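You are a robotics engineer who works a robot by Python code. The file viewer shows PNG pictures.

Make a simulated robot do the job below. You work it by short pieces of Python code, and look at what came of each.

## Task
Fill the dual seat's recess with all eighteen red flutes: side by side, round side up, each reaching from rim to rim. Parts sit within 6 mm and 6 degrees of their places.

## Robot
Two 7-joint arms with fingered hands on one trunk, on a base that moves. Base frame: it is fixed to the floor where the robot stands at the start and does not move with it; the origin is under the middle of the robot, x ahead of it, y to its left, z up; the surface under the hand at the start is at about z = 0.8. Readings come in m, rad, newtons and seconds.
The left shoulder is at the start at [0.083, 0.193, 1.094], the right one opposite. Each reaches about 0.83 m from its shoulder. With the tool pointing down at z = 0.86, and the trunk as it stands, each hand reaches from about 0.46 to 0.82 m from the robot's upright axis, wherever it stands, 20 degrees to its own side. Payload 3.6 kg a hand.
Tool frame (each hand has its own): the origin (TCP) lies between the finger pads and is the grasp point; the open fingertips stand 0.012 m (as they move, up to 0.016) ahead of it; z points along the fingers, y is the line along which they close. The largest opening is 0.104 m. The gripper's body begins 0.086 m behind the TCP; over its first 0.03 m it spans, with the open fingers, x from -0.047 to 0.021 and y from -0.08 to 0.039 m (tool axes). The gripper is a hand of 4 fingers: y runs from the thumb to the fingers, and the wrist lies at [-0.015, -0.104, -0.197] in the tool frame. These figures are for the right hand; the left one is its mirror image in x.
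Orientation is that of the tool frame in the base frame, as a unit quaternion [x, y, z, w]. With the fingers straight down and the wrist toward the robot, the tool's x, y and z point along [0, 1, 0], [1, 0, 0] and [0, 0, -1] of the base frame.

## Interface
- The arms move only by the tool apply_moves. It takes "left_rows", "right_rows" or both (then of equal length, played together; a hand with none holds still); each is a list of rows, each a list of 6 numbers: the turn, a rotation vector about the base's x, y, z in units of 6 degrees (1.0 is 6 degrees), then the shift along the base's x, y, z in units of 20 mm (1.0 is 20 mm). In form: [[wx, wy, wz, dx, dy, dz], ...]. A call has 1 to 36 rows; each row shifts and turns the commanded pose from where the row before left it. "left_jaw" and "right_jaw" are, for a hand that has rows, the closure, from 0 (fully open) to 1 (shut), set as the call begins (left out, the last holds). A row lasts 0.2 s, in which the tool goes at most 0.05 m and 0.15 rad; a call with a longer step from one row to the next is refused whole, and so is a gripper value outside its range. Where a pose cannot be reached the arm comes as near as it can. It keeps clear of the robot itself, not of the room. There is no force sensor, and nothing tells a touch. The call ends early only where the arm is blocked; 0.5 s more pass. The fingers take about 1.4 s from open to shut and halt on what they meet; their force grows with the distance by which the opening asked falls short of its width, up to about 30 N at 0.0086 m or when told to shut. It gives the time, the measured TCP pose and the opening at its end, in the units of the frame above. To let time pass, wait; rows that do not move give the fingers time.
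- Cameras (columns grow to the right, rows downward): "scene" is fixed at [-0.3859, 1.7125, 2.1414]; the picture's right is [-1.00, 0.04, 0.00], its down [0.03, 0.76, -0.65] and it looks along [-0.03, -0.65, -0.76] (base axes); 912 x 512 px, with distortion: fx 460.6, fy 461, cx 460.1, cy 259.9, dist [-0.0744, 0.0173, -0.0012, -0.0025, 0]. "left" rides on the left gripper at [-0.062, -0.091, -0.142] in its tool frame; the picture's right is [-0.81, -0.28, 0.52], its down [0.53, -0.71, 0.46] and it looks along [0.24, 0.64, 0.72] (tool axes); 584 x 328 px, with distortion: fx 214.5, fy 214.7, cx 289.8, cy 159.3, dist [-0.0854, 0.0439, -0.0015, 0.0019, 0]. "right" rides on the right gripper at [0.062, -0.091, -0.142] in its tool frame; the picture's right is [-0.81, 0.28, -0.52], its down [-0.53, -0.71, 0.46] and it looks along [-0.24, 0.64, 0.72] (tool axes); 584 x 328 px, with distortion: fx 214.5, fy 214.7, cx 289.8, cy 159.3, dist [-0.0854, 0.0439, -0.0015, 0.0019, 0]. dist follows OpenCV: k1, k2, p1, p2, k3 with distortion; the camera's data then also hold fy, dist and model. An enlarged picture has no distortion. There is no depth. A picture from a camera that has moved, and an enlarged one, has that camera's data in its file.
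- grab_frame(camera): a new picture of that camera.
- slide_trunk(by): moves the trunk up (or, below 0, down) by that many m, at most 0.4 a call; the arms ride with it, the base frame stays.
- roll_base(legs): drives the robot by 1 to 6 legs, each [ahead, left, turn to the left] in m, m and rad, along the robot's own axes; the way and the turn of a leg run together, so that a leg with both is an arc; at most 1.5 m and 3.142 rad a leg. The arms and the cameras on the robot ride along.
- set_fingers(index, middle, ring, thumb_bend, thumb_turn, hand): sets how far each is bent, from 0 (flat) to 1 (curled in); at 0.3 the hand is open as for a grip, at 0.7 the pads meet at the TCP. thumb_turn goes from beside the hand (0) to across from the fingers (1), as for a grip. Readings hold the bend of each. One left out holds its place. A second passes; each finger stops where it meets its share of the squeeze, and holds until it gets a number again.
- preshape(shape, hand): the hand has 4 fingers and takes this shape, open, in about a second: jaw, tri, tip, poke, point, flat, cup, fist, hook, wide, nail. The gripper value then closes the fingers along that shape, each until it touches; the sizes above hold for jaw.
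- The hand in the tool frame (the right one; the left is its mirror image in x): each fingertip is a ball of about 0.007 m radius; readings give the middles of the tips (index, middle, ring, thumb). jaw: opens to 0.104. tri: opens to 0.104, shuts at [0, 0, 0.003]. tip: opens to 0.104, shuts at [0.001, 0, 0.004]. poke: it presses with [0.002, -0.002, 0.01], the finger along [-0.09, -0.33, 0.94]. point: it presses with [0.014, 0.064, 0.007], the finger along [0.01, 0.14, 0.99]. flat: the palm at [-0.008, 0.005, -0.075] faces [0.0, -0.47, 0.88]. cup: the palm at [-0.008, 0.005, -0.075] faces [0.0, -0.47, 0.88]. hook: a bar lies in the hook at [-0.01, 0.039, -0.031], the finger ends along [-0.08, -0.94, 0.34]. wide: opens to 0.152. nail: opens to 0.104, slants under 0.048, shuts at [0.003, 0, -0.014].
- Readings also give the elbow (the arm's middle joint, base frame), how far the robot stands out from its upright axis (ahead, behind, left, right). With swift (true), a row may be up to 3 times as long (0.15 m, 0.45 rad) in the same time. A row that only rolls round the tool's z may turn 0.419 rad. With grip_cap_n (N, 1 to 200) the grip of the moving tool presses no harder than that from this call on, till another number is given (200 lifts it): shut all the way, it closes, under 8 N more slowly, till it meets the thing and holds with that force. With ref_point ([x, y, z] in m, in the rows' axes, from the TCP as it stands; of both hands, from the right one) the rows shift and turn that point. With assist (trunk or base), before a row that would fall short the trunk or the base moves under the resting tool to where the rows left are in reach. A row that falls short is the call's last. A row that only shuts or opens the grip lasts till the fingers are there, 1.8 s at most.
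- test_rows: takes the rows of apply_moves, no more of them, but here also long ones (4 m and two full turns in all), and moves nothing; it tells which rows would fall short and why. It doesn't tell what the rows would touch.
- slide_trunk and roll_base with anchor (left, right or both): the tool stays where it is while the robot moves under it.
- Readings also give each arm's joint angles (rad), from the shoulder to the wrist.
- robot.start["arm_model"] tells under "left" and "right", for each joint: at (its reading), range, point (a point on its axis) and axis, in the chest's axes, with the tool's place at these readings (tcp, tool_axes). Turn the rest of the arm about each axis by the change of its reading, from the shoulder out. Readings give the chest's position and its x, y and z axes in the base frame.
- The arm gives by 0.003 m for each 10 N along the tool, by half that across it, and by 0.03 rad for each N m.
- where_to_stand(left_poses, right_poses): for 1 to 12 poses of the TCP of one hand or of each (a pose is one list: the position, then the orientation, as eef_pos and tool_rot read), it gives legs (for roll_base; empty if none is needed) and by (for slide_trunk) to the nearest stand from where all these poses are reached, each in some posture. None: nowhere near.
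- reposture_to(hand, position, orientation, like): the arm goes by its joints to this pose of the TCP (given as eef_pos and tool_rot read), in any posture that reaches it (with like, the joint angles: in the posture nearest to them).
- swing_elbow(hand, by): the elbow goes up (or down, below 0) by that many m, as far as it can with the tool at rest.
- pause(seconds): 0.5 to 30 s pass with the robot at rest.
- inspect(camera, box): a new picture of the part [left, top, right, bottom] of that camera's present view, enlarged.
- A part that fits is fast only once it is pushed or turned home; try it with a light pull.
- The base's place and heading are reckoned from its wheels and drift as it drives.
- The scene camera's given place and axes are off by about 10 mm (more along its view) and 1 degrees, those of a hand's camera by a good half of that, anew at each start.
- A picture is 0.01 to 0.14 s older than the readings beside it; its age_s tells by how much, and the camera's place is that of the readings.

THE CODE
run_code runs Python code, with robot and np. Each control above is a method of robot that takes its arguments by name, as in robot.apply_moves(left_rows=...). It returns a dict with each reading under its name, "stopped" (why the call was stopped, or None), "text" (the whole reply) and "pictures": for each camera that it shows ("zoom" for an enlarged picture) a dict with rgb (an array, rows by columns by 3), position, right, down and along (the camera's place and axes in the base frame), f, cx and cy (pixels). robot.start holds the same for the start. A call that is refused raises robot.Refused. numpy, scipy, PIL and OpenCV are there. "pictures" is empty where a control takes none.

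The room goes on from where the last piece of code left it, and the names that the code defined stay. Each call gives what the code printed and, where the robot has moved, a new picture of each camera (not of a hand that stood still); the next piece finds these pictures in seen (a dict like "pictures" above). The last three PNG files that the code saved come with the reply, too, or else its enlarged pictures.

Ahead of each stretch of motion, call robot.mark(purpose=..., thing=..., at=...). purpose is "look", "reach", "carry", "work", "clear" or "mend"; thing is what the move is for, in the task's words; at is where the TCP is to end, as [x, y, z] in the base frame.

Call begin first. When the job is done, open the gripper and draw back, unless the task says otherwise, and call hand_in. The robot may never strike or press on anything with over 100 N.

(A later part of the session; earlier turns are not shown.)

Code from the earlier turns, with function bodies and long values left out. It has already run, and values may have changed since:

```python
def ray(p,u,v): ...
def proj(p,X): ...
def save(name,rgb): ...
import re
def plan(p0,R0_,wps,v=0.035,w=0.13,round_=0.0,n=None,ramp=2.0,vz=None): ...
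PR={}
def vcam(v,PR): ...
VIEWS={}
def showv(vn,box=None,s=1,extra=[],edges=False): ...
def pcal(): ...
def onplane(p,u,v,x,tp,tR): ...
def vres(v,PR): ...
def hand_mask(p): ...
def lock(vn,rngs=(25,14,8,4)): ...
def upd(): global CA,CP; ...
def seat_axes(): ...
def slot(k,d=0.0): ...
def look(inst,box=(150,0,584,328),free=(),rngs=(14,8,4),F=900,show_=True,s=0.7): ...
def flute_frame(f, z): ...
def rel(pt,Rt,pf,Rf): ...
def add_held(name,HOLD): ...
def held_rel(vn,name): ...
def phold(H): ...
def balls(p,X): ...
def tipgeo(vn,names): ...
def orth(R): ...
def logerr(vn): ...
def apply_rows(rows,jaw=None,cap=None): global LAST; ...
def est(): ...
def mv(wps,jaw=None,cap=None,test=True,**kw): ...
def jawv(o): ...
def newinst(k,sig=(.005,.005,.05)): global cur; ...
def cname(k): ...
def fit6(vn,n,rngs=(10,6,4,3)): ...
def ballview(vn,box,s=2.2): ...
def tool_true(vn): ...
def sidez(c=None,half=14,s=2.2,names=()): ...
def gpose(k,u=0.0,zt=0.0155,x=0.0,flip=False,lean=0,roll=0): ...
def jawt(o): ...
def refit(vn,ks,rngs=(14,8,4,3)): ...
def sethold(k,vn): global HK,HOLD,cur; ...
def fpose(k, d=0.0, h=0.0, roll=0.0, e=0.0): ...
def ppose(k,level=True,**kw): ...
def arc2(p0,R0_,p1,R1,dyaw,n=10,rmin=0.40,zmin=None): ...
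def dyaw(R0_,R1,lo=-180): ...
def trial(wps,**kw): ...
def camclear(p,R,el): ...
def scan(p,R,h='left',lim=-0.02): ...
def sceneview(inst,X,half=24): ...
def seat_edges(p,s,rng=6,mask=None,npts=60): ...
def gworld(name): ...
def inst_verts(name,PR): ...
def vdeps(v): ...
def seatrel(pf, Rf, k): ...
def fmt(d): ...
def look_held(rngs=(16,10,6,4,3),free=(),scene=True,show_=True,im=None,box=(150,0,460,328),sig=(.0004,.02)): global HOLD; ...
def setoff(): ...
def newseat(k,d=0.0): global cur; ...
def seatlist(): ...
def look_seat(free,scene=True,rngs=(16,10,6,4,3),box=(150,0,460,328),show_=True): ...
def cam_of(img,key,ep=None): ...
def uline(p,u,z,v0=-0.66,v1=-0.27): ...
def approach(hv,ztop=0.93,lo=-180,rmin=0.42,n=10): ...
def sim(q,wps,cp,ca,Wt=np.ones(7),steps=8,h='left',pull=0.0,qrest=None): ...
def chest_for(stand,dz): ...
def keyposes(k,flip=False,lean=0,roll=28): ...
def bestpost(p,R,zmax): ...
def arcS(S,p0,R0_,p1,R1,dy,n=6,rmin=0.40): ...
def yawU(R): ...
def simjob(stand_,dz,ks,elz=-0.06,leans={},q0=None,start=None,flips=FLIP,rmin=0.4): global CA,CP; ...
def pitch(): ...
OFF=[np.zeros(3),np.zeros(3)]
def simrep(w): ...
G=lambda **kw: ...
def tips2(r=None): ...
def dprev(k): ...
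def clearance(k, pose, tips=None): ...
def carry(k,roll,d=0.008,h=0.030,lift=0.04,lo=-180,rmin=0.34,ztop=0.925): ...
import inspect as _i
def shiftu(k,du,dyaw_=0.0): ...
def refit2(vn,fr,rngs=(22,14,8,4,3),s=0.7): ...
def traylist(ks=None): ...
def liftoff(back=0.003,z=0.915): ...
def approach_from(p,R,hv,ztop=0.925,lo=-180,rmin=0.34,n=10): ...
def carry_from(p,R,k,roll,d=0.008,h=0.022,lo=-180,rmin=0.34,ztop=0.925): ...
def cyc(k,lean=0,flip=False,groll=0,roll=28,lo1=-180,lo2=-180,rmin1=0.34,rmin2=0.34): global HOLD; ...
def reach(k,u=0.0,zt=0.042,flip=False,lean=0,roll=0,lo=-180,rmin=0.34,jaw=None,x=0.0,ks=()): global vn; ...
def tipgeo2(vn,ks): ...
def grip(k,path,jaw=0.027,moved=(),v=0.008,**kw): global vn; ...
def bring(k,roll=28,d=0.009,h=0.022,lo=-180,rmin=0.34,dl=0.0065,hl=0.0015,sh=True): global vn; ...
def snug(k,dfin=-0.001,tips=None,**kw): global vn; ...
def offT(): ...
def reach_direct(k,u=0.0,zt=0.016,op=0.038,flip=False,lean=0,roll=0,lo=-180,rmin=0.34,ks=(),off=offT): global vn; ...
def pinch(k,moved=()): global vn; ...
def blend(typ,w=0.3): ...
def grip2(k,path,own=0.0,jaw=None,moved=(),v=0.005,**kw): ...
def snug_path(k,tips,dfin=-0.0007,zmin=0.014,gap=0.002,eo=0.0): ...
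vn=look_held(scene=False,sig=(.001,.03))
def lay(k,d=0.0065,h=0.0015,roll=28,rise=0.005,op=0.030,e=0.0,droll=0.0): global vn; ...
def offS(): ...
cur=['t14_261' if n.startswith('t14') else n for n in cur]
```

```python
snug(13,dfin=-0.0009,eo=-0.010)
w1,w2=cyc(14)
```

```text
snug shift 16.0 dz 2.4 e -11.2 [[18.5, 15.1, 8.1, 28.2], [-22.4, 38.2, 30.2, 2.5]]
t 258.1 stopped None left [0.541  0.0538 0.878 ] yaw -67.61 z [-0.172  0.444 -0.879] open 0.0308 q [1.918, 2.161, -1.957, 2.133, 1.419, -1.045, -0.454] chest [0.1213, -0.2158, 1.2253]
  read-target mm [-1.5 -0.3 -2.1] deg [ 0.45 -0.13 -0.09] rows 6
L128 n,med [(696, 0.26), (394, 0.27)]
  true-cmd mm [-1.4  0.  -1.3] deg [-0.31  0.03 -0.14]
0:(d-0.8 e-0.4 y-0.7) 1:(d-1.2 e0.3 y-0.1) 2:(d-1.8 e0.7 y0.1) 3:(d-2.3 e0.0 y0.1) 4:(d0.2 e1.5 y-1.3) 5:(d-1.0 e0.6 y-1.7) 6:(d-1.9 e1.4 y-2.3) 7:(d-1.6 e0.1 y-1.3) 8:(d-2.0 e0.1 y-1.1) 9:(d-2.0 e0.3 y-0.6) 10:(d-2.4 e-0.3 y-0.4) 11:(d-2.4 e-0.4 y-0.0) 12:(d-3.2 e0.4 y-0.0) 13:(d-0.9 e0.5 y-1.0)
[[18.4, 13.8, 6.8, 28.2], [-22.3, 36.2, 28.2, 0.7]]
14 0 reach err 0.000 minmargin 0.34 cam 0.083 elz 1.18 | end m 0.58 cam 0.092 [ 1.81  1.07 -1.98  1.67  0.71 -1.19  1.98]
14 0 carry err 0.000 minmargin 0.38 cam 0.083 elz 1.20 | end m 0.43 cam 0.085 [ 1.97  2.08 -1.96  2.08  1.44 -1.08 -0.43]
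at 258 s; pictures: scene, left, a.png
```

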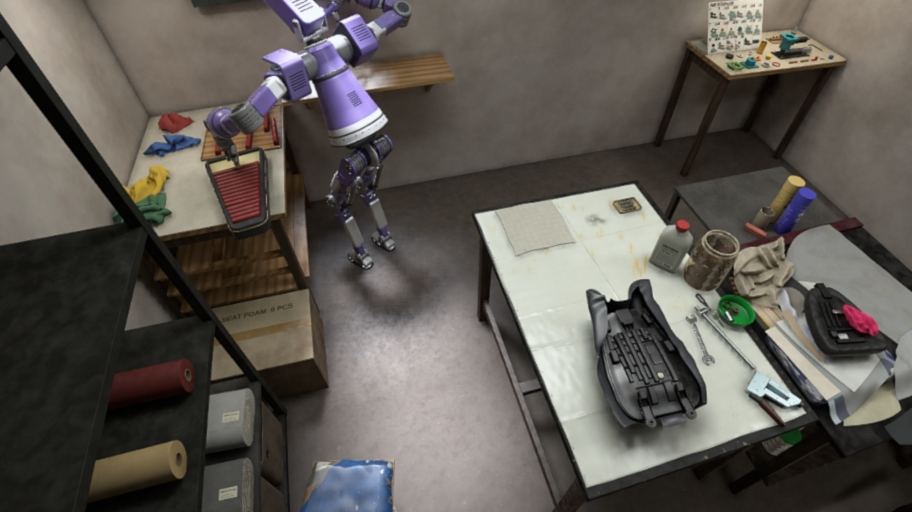

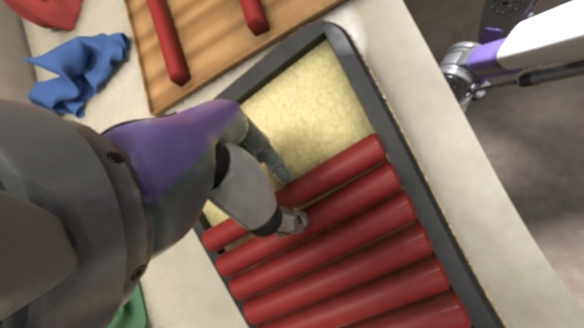

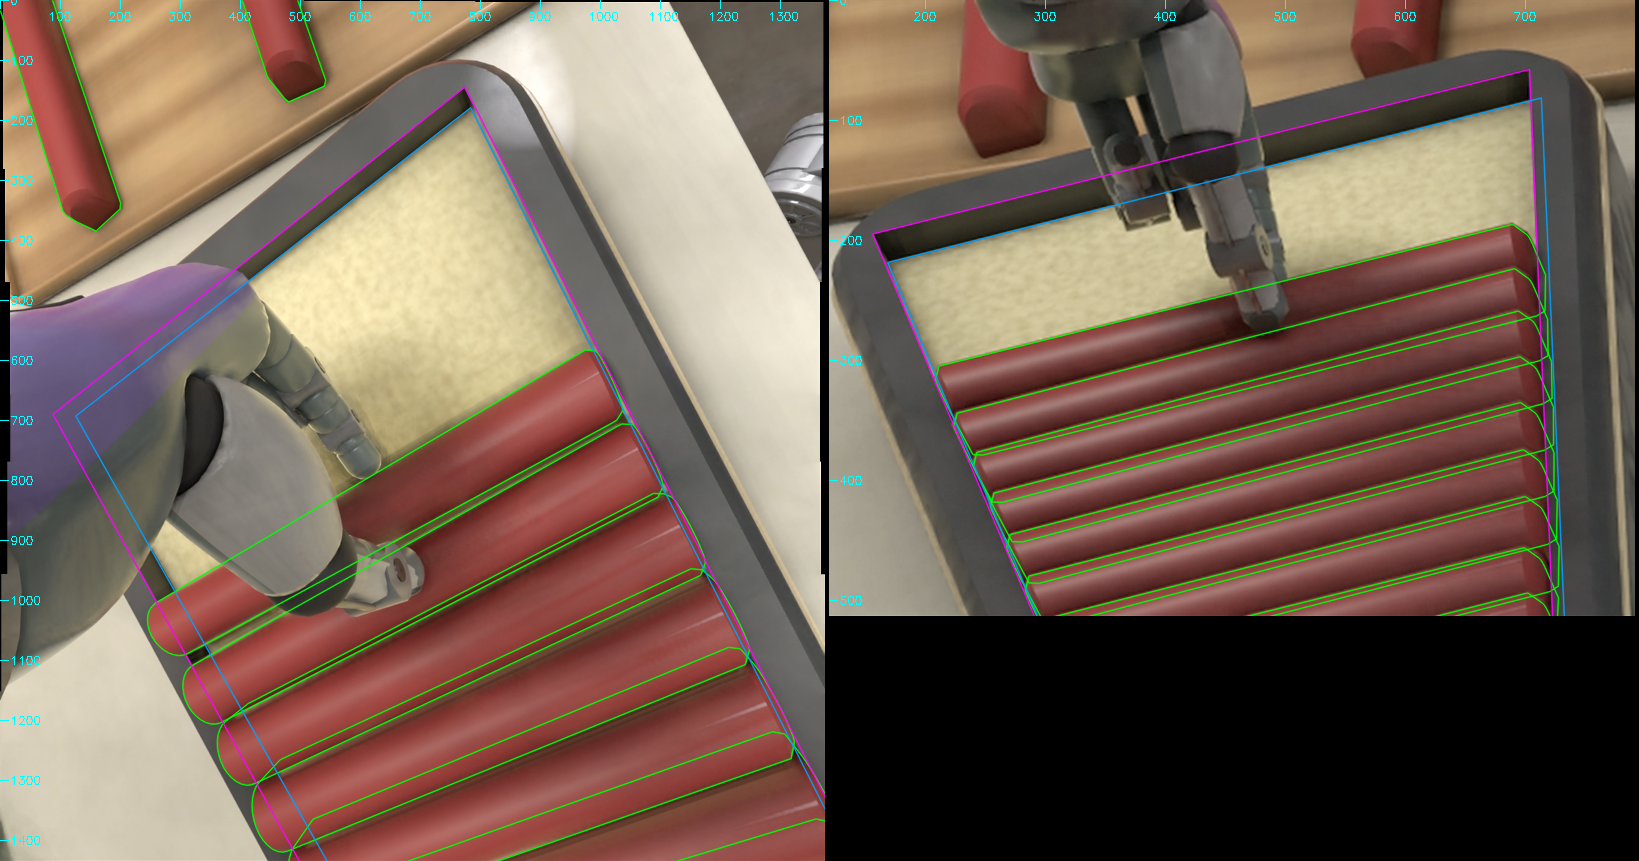

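```python
k=14
def offT2(): OFF[0]=np.array([-1.4,1.0,0.4])/1000; OFF[1]=np.radians([0,-0.1,-0.05])
reach_direct(14,ks=(14,),off=offT2,zt=0.0157)
```

```text
sim: err 0.000 minmargin 0.34 cam 0.083 elz 1.18 | end m 0.58 cam 0.092 [ 1.81  1.07 -1.98  1.67  0.71 -1.19  1.98]
t 262.7 stopped None left [ 0.74   -0.234   0.8233] yaw 14.38 z [-0.008 -0.007 -1.   ] open 0.0379 q [1.813, 1.068, -1.991, 1.66, 0.719, -1.176, 1.986] chest [0.1216, -0.2158, 1.2254]
  read-target mm [-0.6  0.9 -2.2] deg [-0.38  0.44  0.05] rows 21
L130 n 152 med 0.16 true-read mm [1.  0.3 0.8] deg [ 0.05 -0.16 -0.07] sd [0.7 0.8 0.2]
  true-cmd mm [-0.9  2.1 -1. ] deg [-0.22  0.27 -0.02]
   t14_275 index/thumb (across,along,up) [[29.3, 1.6, -3.0], [-24.8, 1.4, -1.8]]
[[0.0, 0.0274, 0.0039], [-0.0002, -0.0267, 0.003]]
at 263 s; pictures: scene, left, a.png
```

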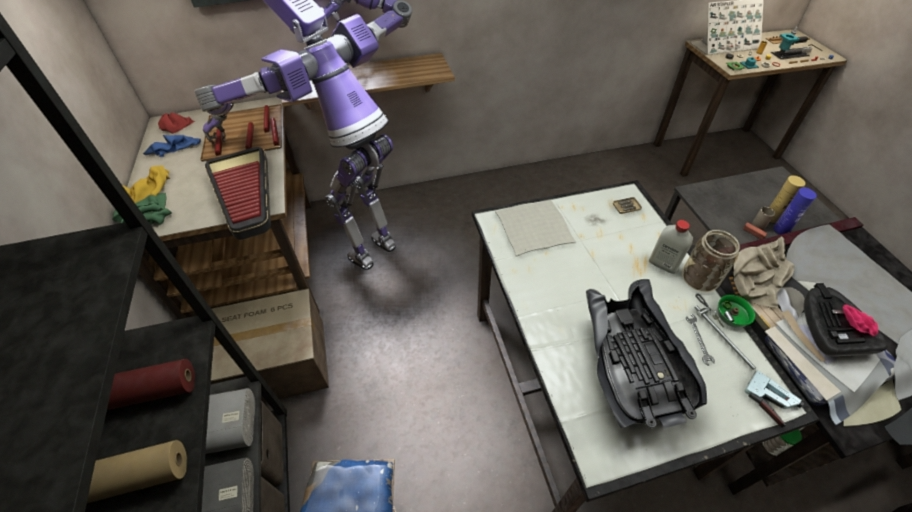

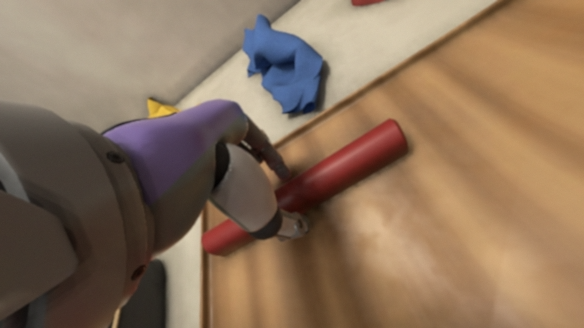

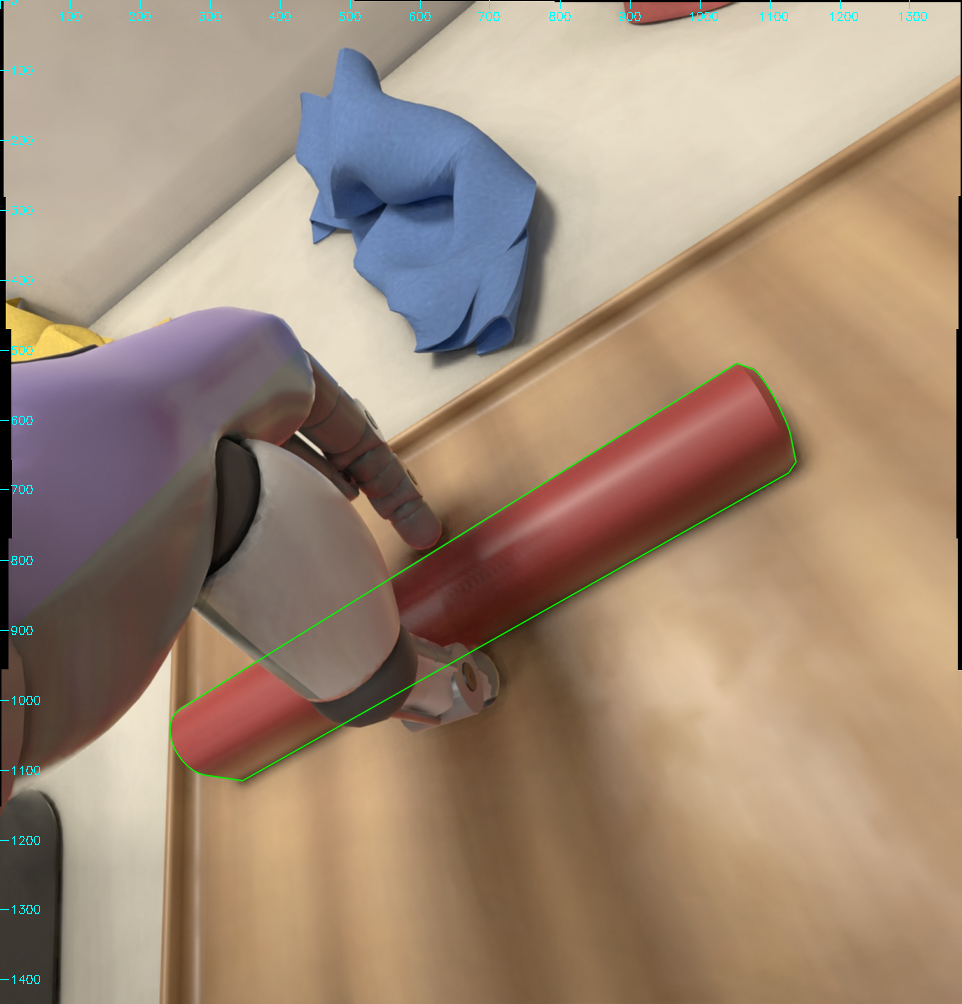

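```python
VI=vn
pinch(14); VG=vn
save('b.png',showv(vn,s=0.5))
OFF[0]=np.array([-0.6,0.3,0.0])/1000; OFF[1]=np.radians([-0.25,0.1,-0.1])
bring(14,d=0.008,dl=0.0055)
```

```text
t 264.2 stopped None left [ 0.74   -0.2338  0.8234] yaw 14.38 z [-0.004 -0.005 -1.   ] open 0.0212 q [1.813, 1.07, -1.991, 1.66, 0.719, -1.176, 1.984] chest [0.1217, -0.2158, 1.2254]
[[0.0007, 0.0189, 0.0048], [0.0005, -0.017, 0.0029]]
L131 n 149 med 0.16 true-read mm [0.5 0.1 0.4] deg [ 0.1  -0.05  0.05] sd [1.6 1.7 1.3]
  true-cmd mm [-1.5  2.1 -1.3] deg [-0.06  0.15  0.1 ]
   t14_277 index/thumb (across,along,up) [[18.7, 1.9, -4.1], [-17.2, 2.3, -2.1]]
14:(0.6779,-0.3808,15.5)
hold axis centre mm [-1.5  0.2  1.3] across [ 0.018  1.    -0.004] along [ 1.    -0.018 -0.002] up [-0.002 -0.004 -1.   ]
sim: err 0.000 minmargin 0.39 cam 0.081 elz 1.20 | end m 0.43 cam 0.085 [ 1.99  2.04 -1.93  2.09  1.46 -1.14 -0.41]
t 268.5 stopped None left [0.5682 0.0193 0.8924] yaw -69.10 z [-0.178  0.44  -0.88 ] open 0.022 q [1.99, 2.035, -1.943, 2.087, 1.45, -1.127, -0.396] chest [0.1208, -0.215, 1.2287]
  read-target mm [-1.3  1.  -1.4] deg [ 0.19 -0.05  0.26] rows 20
L132 n,med [(582, 0.36), (355, 0.32)] sd [0.2 0.1 0.1]
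  true-cmd mm [-0.8  1.1 -0.7] deg [-0.06  0.42  0.18]
hold axis centre mm [-2.2 -0.1  1.3] across [ 0.018  1.    -0.002] along [ 1.    -0.018 -0.002] up [-0.002 -0.002 -1.   ]
  in seat: d=6.9 h=21.4 e=-0.5 roll=28.0 pitch=-0.2 yaw=0.2
[[29.1  9.4  2.4 37. ]
 [-2.4 27.5 19.5  6.5]]
at 269 s; pictures: scene, left, b.png, a.png
```

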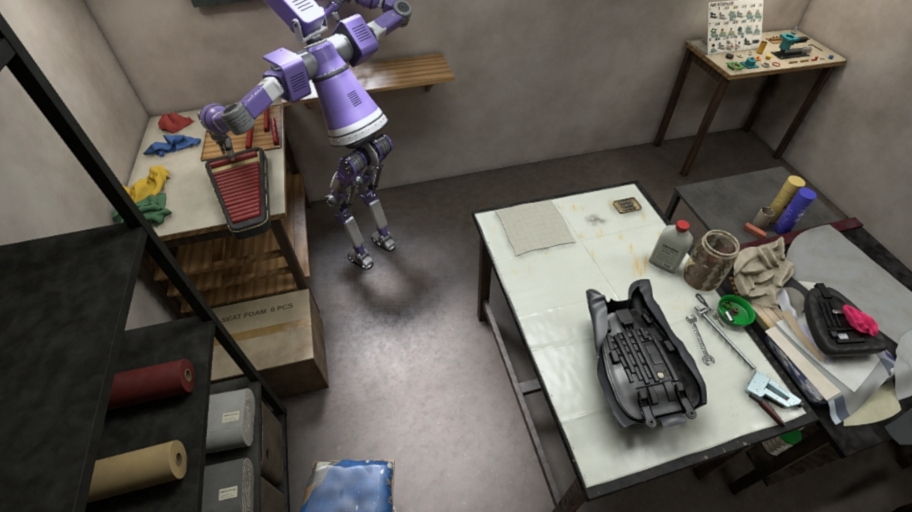

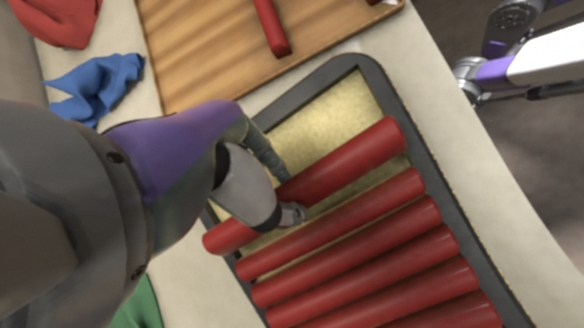

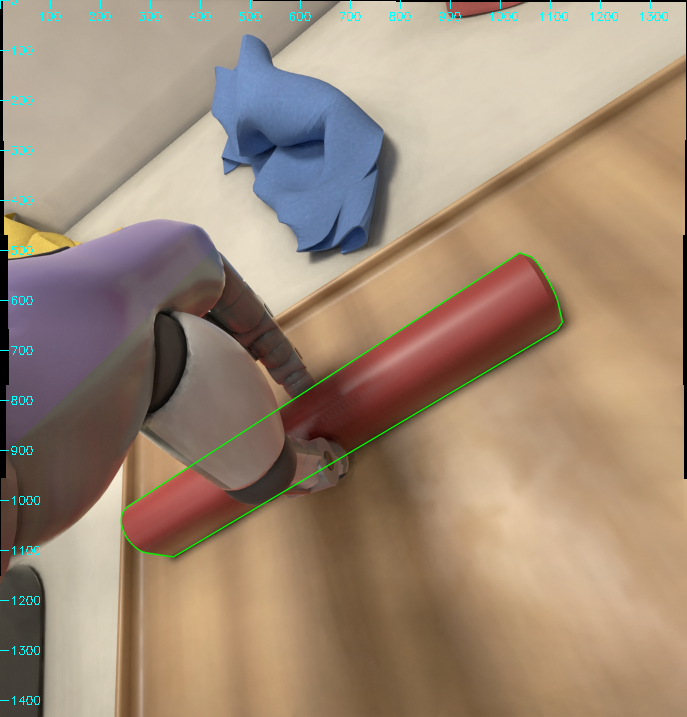

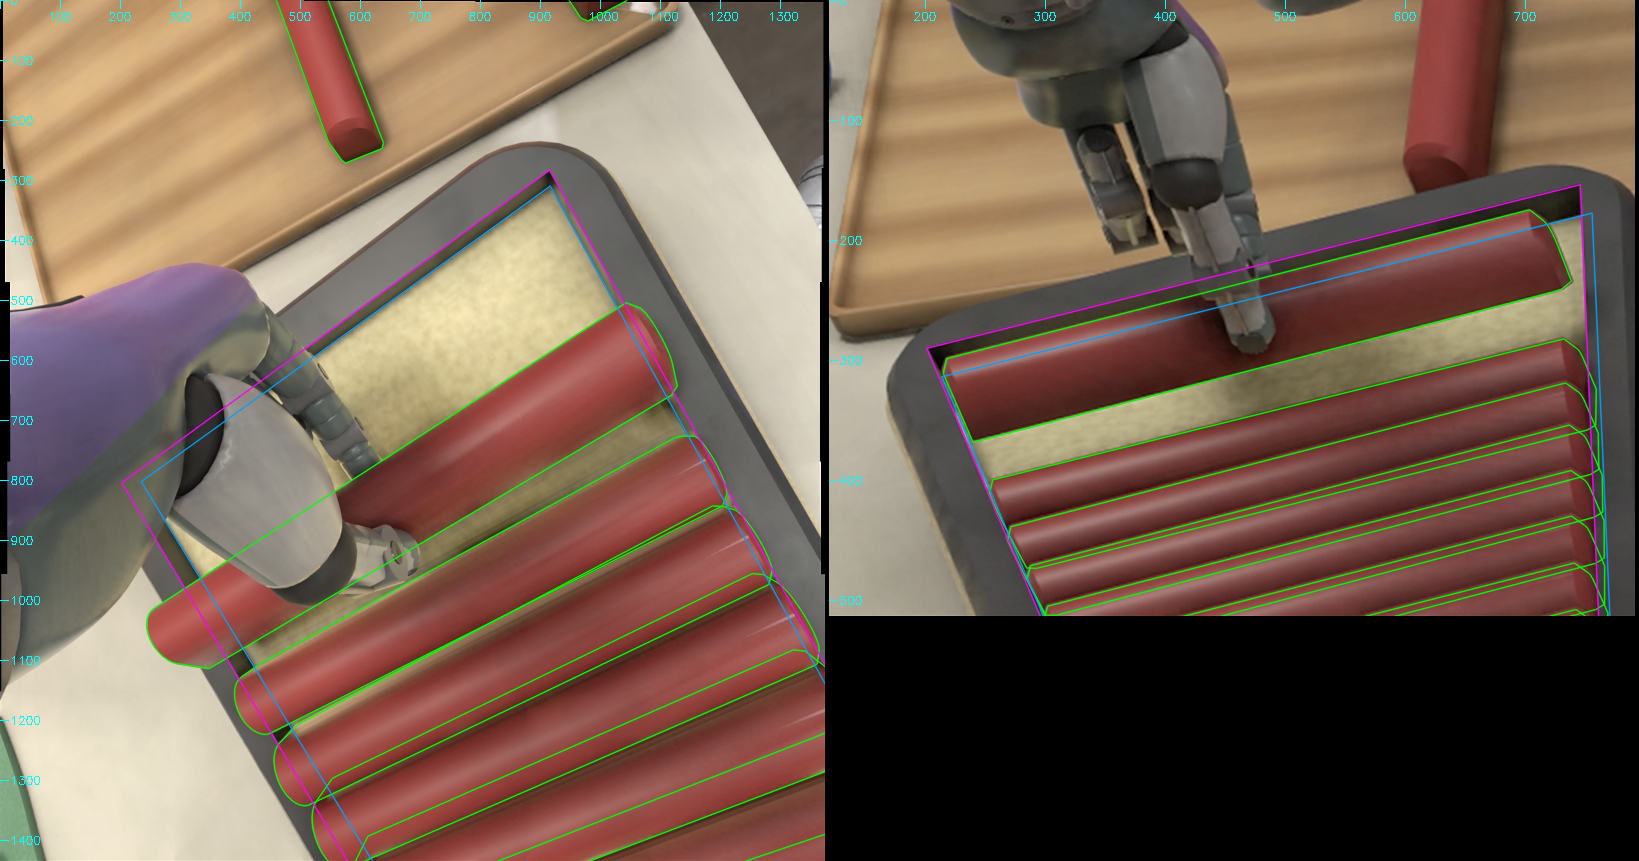

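```python
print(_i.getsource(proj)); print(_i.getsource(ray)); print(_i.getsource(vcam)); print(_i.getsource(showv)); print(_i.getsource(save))
tp,tR=tool_true('L43'); cs=vcam(VIEWS['S44'],PR)
tp2,tR2=tool_true('L132'); ch=vcam(VIEWS['L132'],PR)
import cv2
im=VIEWS['L132']['img']['rgb'].copy()
for nm,(u,v) in dict(kn=(337,87),pip=(408,200),dip=(446,258),tip=(462,290),mpip=(458,196),rpip=(504,167)).items():
    d=np.ravel(ray(cs,u,v)); o=tR.T@(cs['position']-tp); d=tR.T@d
    for zz in np.arange(-0.09,0.02,0.005):
        X=o+d*(zz-o[2])/d[2]; q=proj(ch,tp2+tR2@X)[0]
        if 0<q[0]<im.shape[1] and 0<q[1]<im.shape[0]:
            cv2.circle(im,(int(q[0]),int(q[1])),2,(255,255,0),-1)
            if round(zz*1000)%10==0: cv2.putText(im,'%d'%round(zz*1000),(int(q[0])+3,int(q[1])),0,0.35,(0,255,255),1)
    print(nm,[((o+d*(zz-o[2])/d[2])*1000).round(0).tolist() for zz in (-0.07,-0.05,-0.03,-0.01,0.0)])
save('a.png',cv2.resize(im[430:900,330:800],None,fx=2.2,fy=2.2,interpolation=cv2.INTER_CUBIC))
```

```text
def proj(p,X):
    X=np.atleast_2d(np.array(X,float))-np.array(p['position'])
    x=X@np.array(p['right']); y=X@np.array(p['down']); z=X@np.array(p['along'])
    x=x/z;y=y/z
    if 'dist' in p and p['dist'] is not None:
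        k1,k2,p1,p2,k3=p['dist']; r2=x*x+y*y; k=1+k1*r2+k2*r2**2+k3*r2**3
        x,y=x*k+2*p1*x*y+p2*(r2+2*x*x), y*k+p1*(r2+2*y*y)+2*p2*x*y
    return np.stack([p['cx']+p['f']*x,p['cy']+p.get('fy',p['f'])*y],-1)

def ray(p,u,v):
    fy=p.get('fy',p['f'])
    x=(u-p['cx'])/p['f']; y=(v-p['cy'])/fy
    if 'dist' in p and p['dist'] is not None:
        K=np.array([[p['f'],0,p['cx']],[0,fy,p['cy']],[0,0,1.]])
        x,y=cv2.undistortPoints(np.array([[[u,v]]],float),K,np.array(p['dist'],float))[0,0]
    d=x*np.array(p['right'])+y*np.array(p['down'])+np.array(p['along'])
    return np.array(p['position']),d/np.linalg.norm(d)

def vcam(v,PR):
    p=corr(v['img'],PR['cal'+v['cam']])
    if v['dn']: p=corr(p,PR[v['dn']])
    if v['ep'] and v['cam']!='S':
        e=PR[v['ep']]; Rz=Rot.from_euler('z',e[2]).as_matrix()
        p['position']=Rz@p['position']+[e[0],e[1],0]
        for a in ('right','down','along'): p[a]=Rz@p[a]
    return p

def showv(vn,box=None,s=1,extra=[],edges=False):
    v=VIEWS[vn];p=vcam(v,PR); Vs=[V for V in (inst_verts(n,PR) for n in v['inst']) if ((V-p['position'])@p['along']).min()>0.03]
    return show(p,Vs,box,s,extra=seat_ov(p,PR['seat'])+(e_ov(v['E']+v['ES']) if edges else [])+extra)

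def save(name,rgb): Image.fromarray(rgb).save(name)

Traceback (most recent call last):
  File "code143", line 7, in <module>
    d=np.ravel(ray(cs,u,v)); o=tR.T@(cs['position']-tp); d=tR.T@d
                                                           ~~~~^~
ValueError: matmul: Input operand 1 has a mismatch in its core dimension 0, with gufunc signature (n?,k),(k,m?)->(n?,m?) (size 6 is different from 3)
at 269 s; pictures: none, as the robot has not moved
```

```python
im=VIEWS['L132']['img']['rgb'].copy()
for nm,(u,v) in dict(kn=(337,87),pip=(408,200),dip=(446,258),tip=(462,290),mpip=(458,196),rpip=(504,167)).items():
    d=ray(cs,u,v)[1]; o=tR.T@(cs['position']-tp); d=tR.T@d
    for zz in np.arange(-0.09,0.02,0.005):
        X=o+d*(zz-o[2])/d[2]; q=proj(ch,tp2+tR2@X)[0]
        if 0<q[0]<im.shape[1] and 0<q[1]<im.shape[0]:
            cv2.circle(im,(int(q[0]),int(q[1])),2,(255,255,0),-1)
            if round(zz*1000)%10==0: cv2.putText(im,'%d'%round(zz*1000),(int(q[0])+3,int(q[1])),0,0.35,(0,255,255),1)
    print(nm,[((o+d*(zz-o[2])/d[2])*1000).round(0).tolist() for zz in (-0.07,-0.05,-0.03,-0.01,0.0)])
save('a.png',cv2.resize(im[430:900,330:800],None,fx=2.2,fy=2.2,interpolation=cv2.INTER_CUBIC))
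save('b.png',cv2.resize(VIEWS['S44']['img']['rgb'][0:330,280:560],None,fx=3,fy=3,interpolation=cv2.INTER_CUBIC))
```

```text
kn [[-25.0, -67.0, -70.0], [-45.0, -222.0, -50.0], [-64.0, -376.0, -30.0], [-84.0, -530.0, -10.0], [-94.0, -607.0, 0.0]]
pip [[23.0, 254.0, -70.0], [7.0, 123.0, -50.0], [-10.0, -8.0, -30.0], [-26.0, -139.0, -10.0], [-34.0, -204.0, 0.0]]
dip [[43.0, 386.0, -70.0], [28.0, 265.0, -50.0], [13.0, 144.0, -30.0], [-1.0, 23.0, -10.0], [-9.0, -38.0, 0.0]]
tip [[51.0, 449.0, -70.0], [37.0, 333.0, -50.0], [23.0, 217.0, -30.0], [9.0, 100.0, -10.0], [2.0, 42.0, 0.0]]
mpip [[40.0, 274.0, -70.0], [25.0, 145.0, -50.0], [10.0, 15.0, -30.0], [-5.0, -114.0, -10.0], [-12.0, -179.0, 0.0]]
rpip [[54.0, 240.0, -70.0], [40.0, 108.0, -50.0], [26.0, -24.0, -30.0], [12.0, -156.0, -10.0], [5.0, -221.0, 0.0]]
at 269 s; pictures: a.png, b.png
```

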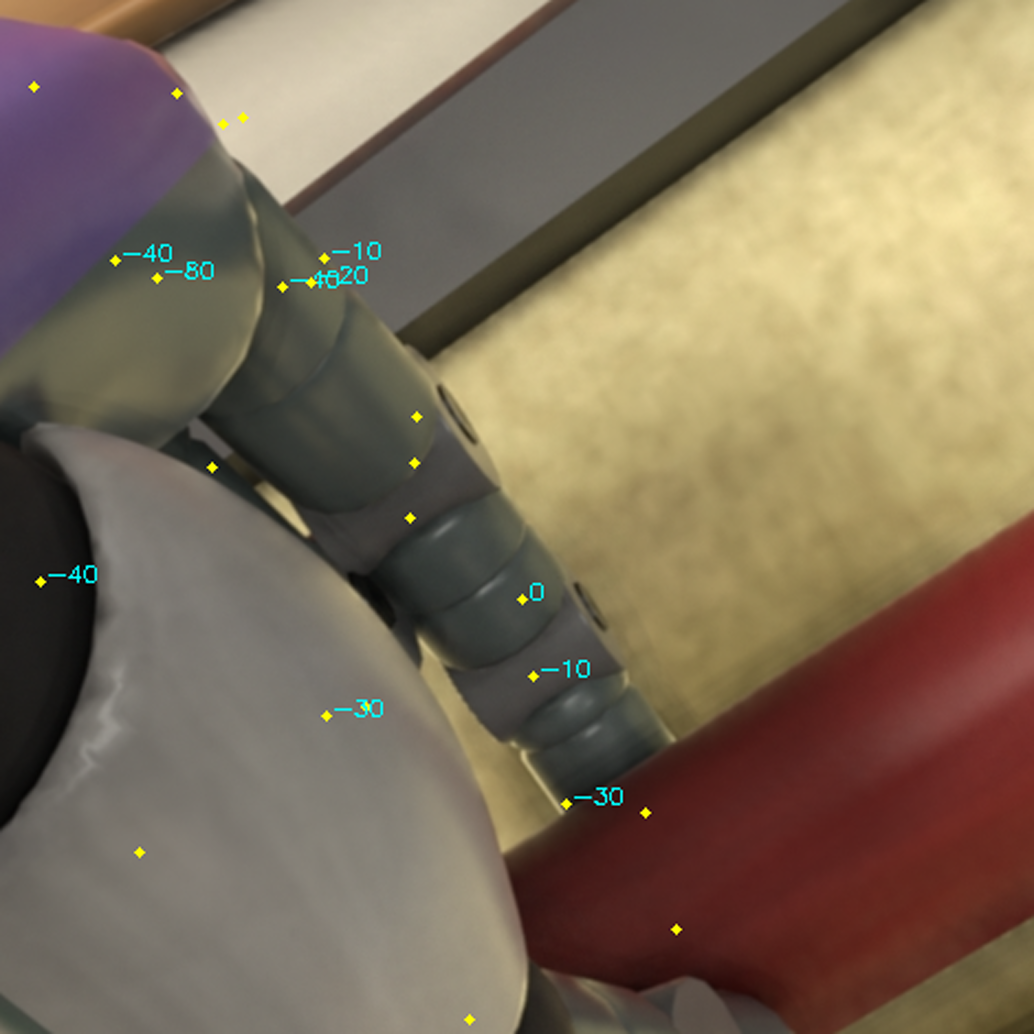

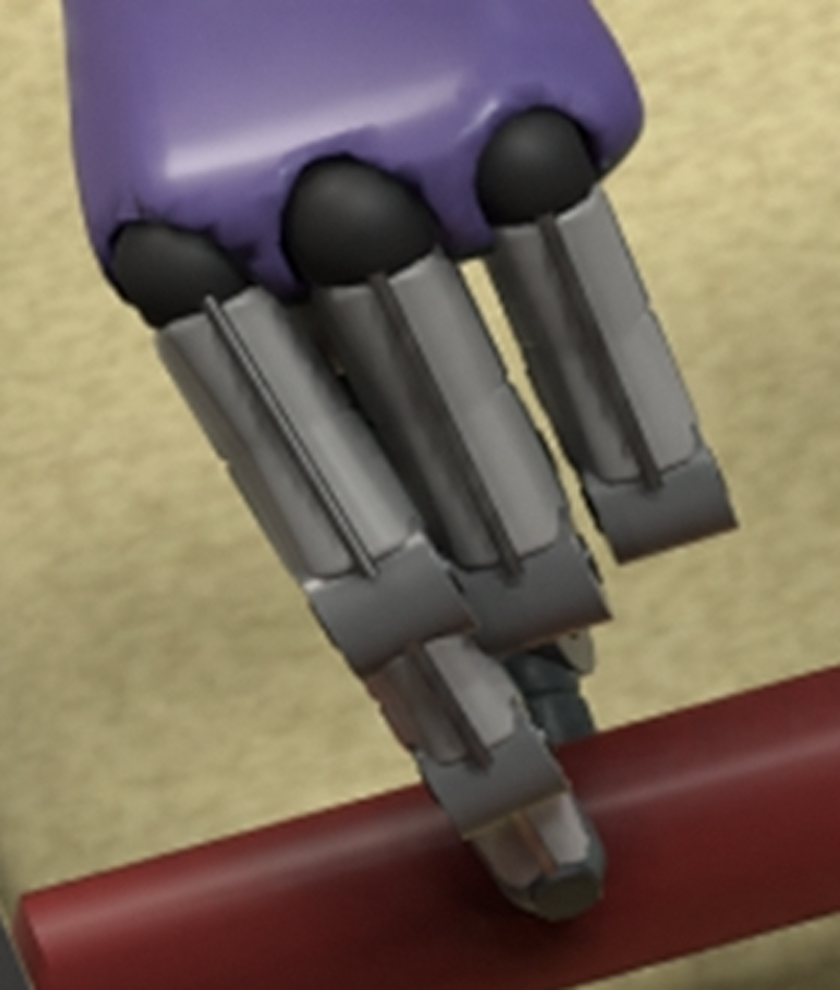

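```python
for nm,(u,v) in dict(pip=(537,619),dip=(598,705)).items():
    o,d=ray(ch,u,v); o=tR2.T@(o-tp2); d=tR2.T@d
    print(nm,[((o+d*(zz-o[2])/d[2])*1000).round(1).tolist() for zz in ((-0.042,-0.037,-0.032,-0.027) if nm=='pip' else (-0.016,-0.011,-0.006))])
print(tips2())
s=PR['seat']; print(s, pitch(), PR['shape'])
```

```text
pip [[-15.9, 24.9, -42.0], [-13.7, 30.6, -37.0], [-11.5, 36.3, -32.0], [-9.2, 42.1, -27.0]]
dip [[-11.7, 21.5, -16.0], [-9.7, 26.0, -11.0], [-7.8, 30.5, -6.0]]
[[ 0.0003  0.0184  0.0048]
 [-0.0005 -0.0179  0.0037]]
[0.50857435 0.16658361 1.95070114 0.86374491 0.01287792 0.47046118 0.11180882 0.23264883] 0.026 [0.02477892 0.01624808 0.02841426 0.00170021 0.00457156 0.00297109 1.96947928]
at 269 s; pictures: none, as the robot has not moved
```

```python
blend([-0.8,0.4,-0.3],0.35)
lay(14,d=0.0065,h=0.002,rise=0.006)
```

```text
t 269.6 stopped None left [0.5671 0.0189 0.8746] yaw -69.62 z [-0.177  0.441 -0.88 ] open 0.0218 q [1.972, 2.011, -1.997, 2.063, 1.431, -1.059, -0.4] chest [0.1206, -0.215, 1.2287]
  read-target mm [-2.5 -0.7  1. ] deg [ 0.23  0.07 -0.2 ] rows 4
t 270.5 stopped None left [0.5672 0.0194 0.8803] yaw -69.58 z [-0.175  0.441 -0.88 ] open 0.0273 q [1.972, 2.019, -1.976, 2.072, 1.438, -1.077, -0.4] chest [0.1207, -0.215, 1.2287]
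  read-target mm [-2.4 -0.2  0.7] deg [ 0.25 -0.04 -0.22] rows 2
L134 n,med [(540, 0.32), (394, 0.25)]
  true-cmd mm [-1.2  0.5  0.3] deg [-0.22  0.62 -0.08]
0:(d-0.8 e-0.4 y-0.7) 1:(d-1.2 e0.3 y-0.1) 2:(d-1.8 e0.7 y0.1) 3:(d-2.3 e0.0 y0.1) 4:(d0.2 e1.5 y-1.3) 5:(d-1.0 e0.6 y-1.7) 6:(d-1.9 e1.4 y-2.3) 7:(d-1.6 e0.1 y-1.3) 8:(d-2.0 e0.1 y-1.1) 9:(d-2.0 e0.3 y-0.6) 10:(d-2.4 e-0.3 y-0.4) 11:(d-2.4 e-0.4 y-0.0) 12:(d-3.2 e0.4 y-0.0) 13:(d-0.9 e0.5 y-1.0) 14:(d10.7 e-0.2 y-2.2)
[[34.5, 15.4, 8.4, 42.0], [-6.3, 38.4, 30.4, 9.8]]
at 270 s; pictures: scene, left, a.png
```

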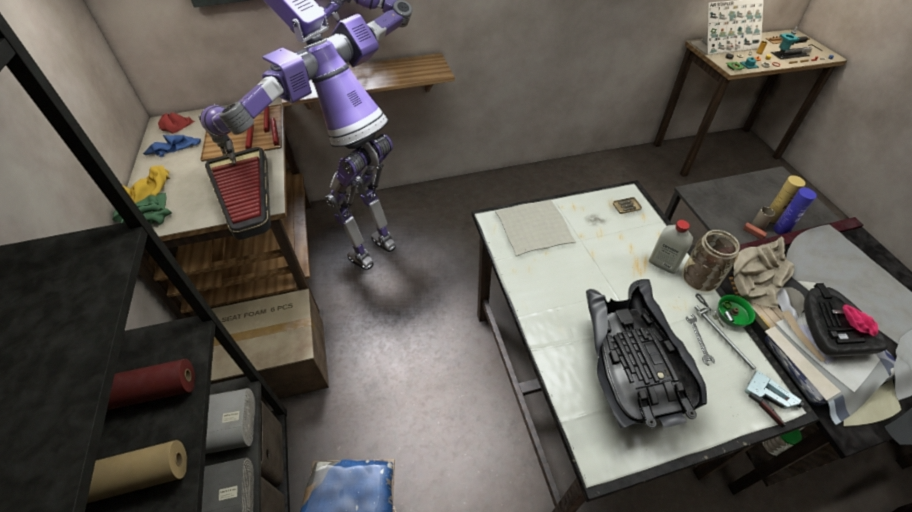

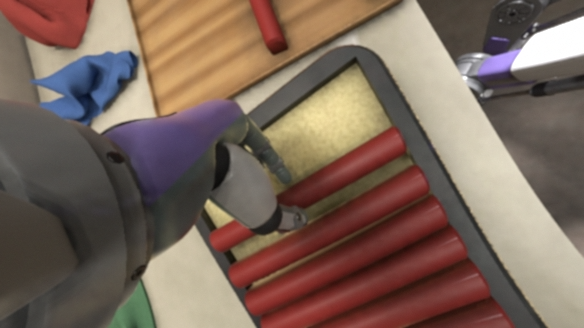

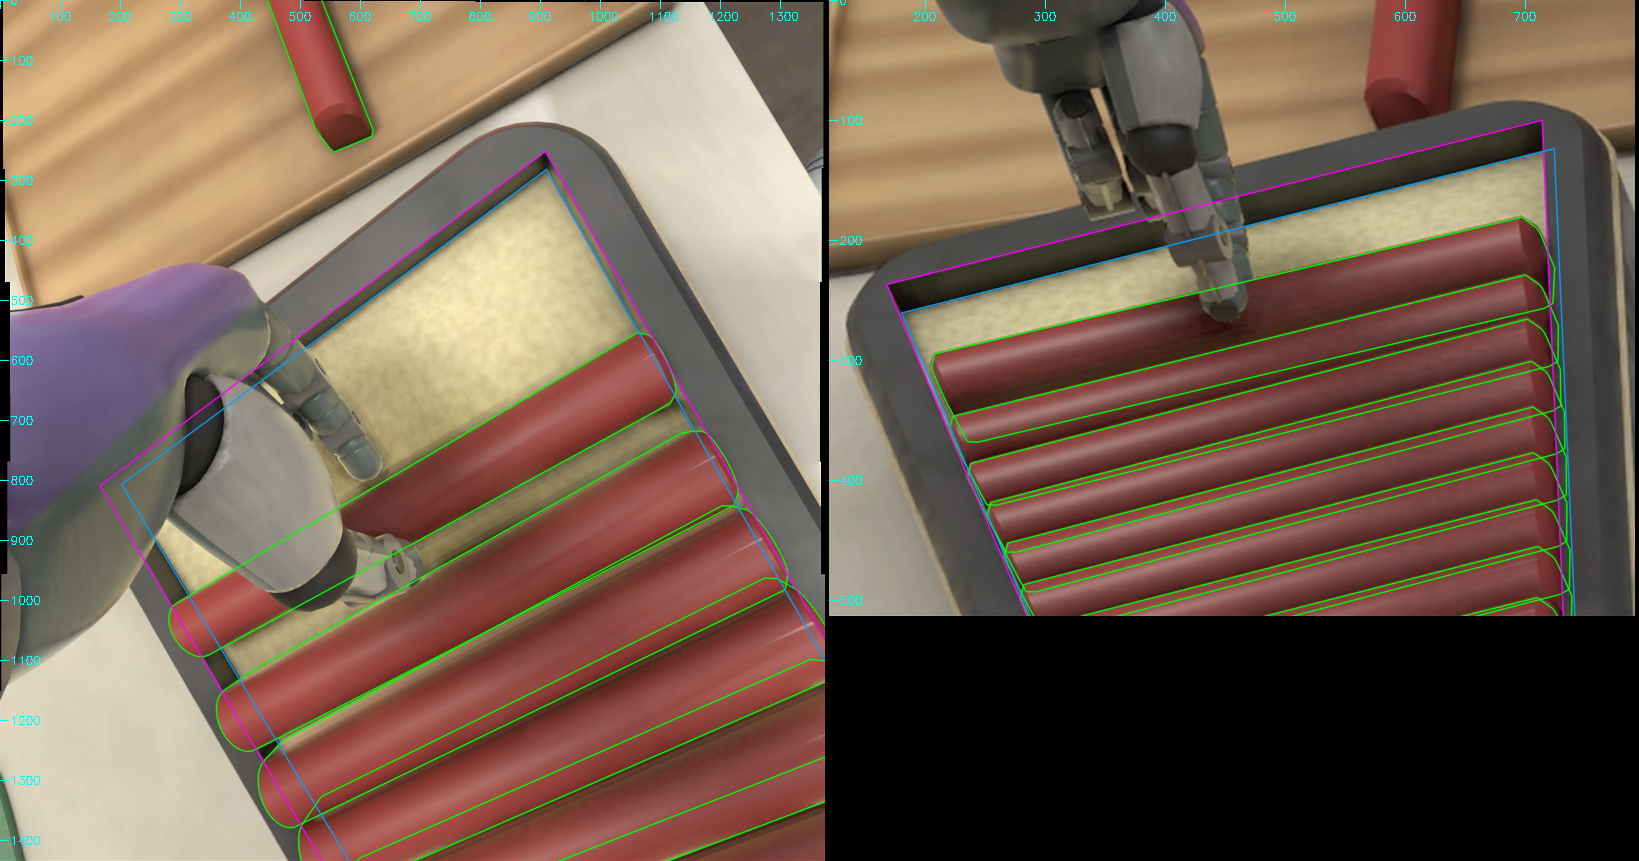

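```python
snug(14,dfin=-0.0017,eo=0.008)
w1,w2=cyc(15,flip=True)
print('   ',robot.test_rows(left_rows=plan(*est(),w1+w2,n=36))['text'].split('\n')[0][:300])
```

```text
snug shift 16.8 dz -0.1 e 6.9 [[17.7, 15.3, 8.3, 25.2], [-23.2, 38.3, 30.3, 2.0]]
t 272.2 stopped None left [0.5661 0.0372 0.8794] yaw -69.55 z [-0.173  0.442 -0.88 ] open 0.0302 q [1.967, 2.061, -1.974, 2.049, 1.457, -1.072, -0.473] chest [0.1209, -0.2151, 1.2285]
  read-target mm [-3.2 -0.4 -0.9] deg [ 0.43 -0.34  0.01] rows 6
L136 n,med [(535, 0.31), (400, 0.24)]
  true-cmd mm [-2.2  0.9 -1.2] deg [-0.3   0.54 -0.09]
0:(d-0.8 e-0.4 y-0.7) 1:(d-1.2 e0.3 y-0.1) 2:(d-1.8 e0.7 y0.1) 3:(d-2.3 e0.0 y0.1) 4:(d0.2 e1.5 y-1.3) 5:(d-1.0 e0.6 y-1.7) 6:(d-1.9 e1.4 y-2.3) 7:(d-1.6 e0.1 y-1.3) 8:(d-2.0 e0.1 y-1.1) 9:(d-2.0 e0.3 y-0.6) 10:(d-2.4 e-0.3 y-0.4) 11:(d-2.4 e-0.4 y-0.0) 12:(d-4.6 e0.2 y0.9) 13:(d-2.6 e0.4 y-0.7) 14:(d-3.1 e0.6 y-0.6)
[[16.9, 13.1, 6.1, 26.2], [-23.5, 36.5, 28.5, 0.5]]
15 0 reach err 0.000 minmargin 0.44 cam 0.069 elz 1.17 | end m 0.63 cam 0.082 [ 1.77  0.94 -1.92  1.34  2.23 -1.28 -2.07]
15 0 carry err 0.000 minmargin 0.40 cam 0.069 elz 1.20 | end m 0.44 cam 0.087 [ 2.    2.   -1.99  2.08  1.42 -1.09 -0.35]
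    every row is in reach
at 272 s; pictures: scene, left, a.png
```

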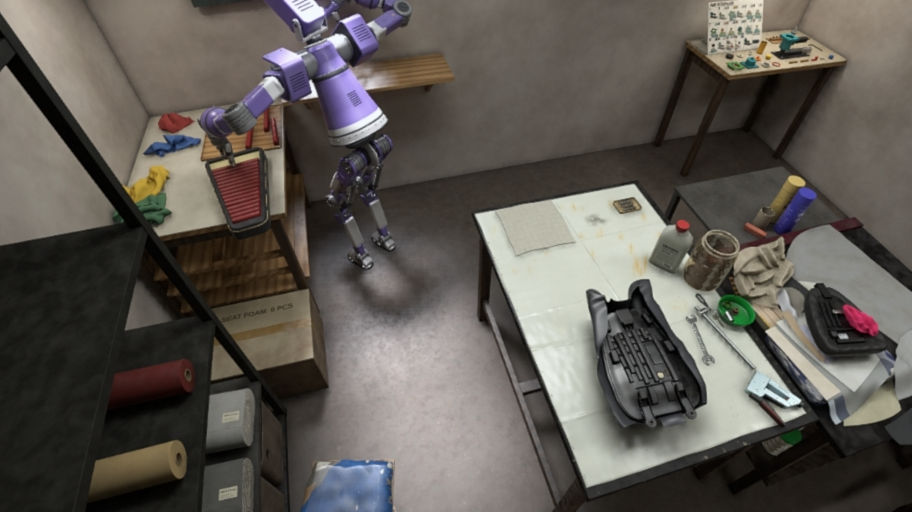

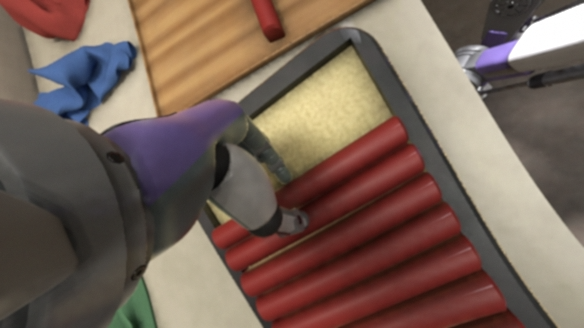

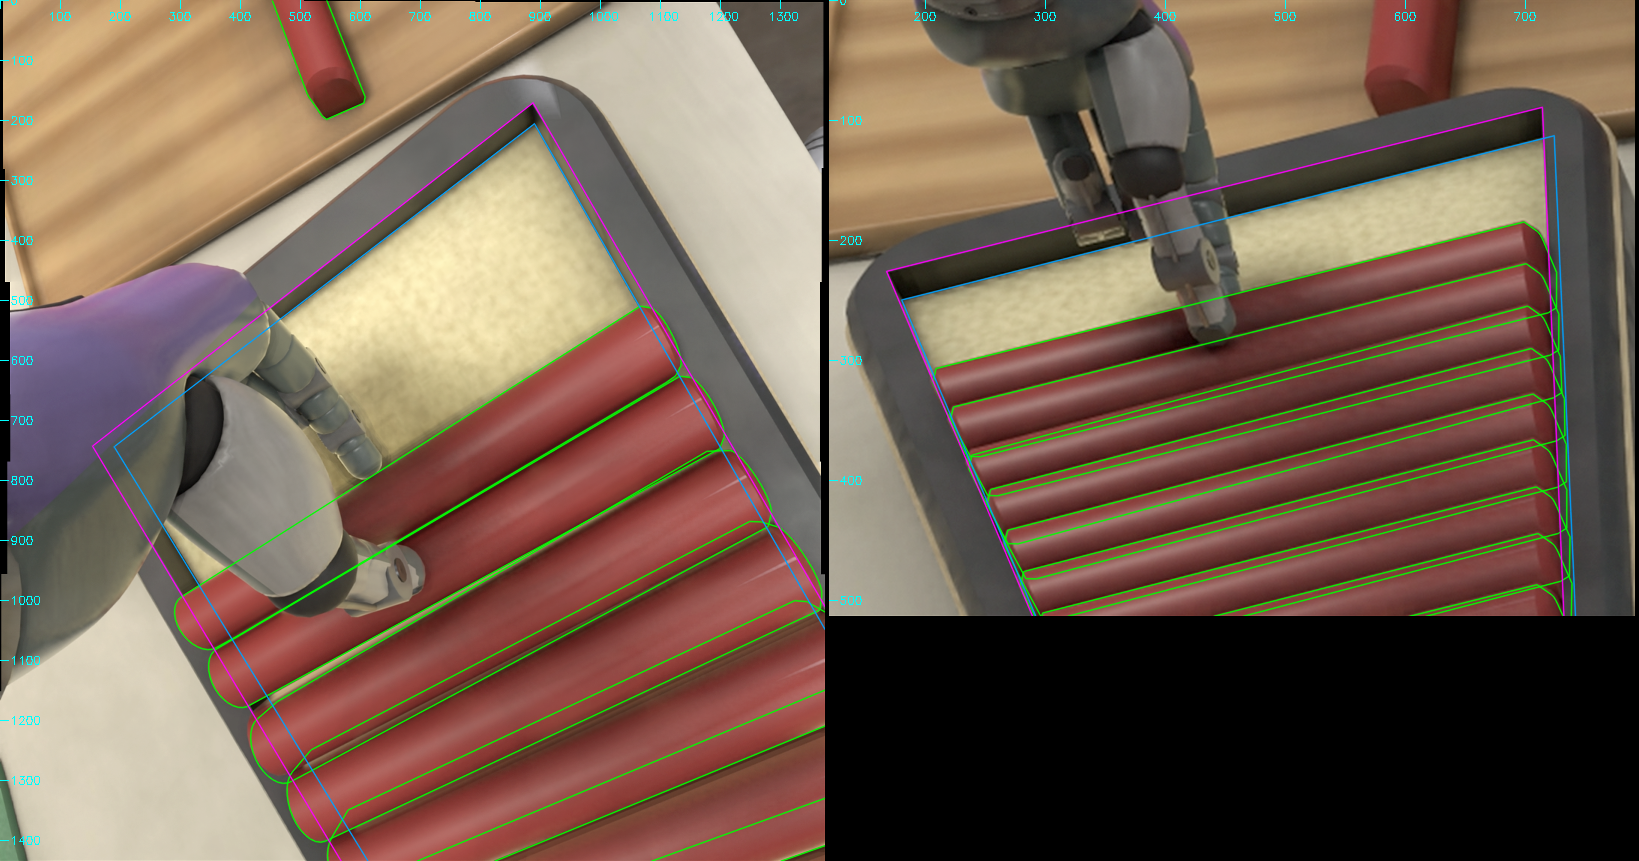

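```python
old=[n for n in PR if re.match(r's12_',n)]; print([(n,PR[n].round(4).tolist()) for n in old][-3:])
cur=[old[-2] if n.startswith('s12_') else n for n in cur]; seatlist()
k=15
def offF(): OFF[0]=np.array([-2.6,-0.8,0.2])/1000; OFF[1]=np.radians([0,0,0])
reach_direct(15,ks=(15,),off=offF,zt=0.0165,flip=True)
```

```text
[('s12_258', [0.5414, 0.085, 1.9513]), ('s12_272', [0.5415, 0.0851, 1.9506]), ('s12_283', [0.5408, 0.0864, 1.9659])]
0:(d-0.8 e-0.4 y-0.7) 1:(d-1.2 e0.3 y-0.1) 2:(d-1.8 e0.7 y0.1) 3:(d-2.3 e0.0 y0.1) 4:(d0.2 e1.5 y-1.3) 5:(d-1.0 e0.6 y-1.7) 6:(d-1.9 e1.4 y-2.3) 7:(d-1.6 e0.1 y-1.3) 8:(d-2.0 e0.1 y-1.1) 9:(d-2.0 e0.3 y-0.6) 10:(d-2.4 e-0.3 y-0.4) 11:(d-2.4 e-0.4 y-0.0) 12:(d-3.2 e0.4 y-0.0) 13:(d-2.6 e0.4 y-0.7) 14:(d-3.1 e0.6 y-0.6)
sim: err 0.000 minmargin 0.42 cam 0.069 elz 1.17 | end m 0.64 cam 0.082 [ 1.77  0.94 -1.92  1.34  2.23 -1.28 -2.07]
t 277.2 stopped None left [ 0.5896 -0.2692  0.8269] yaw -169.70 z [ 0. -0. -1.] open 0.037 q [1.785, 0.948, -1.939, 1.347, 2.234, -1.272, -2.07] chest [0.1215, -0.2137, 1.2276]
  read-target mm [-1.3  1.   0.6] deg [0.   0.   0.05] rows 23
L138 n 224 med 0.16 true-read mm [ 0.2  0.5 -0.1] deg [-0.01  0.05  0.12] sd [0.4 0.2 0.1]
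  true-cmd mm [-3.7  0.7  0.7] deg [-0.01  0.05  0.18]
   t15_287 index/thumb (across,along,up) [[-29.2, 1.3, 0.1], [24.3, 1.1, 0.6]]
[[-0.0003, 0.0271, 0.0037], [0.0001, -0.0264, 0.0032]]
at 277 s; pictures: scene, left, a.png
```

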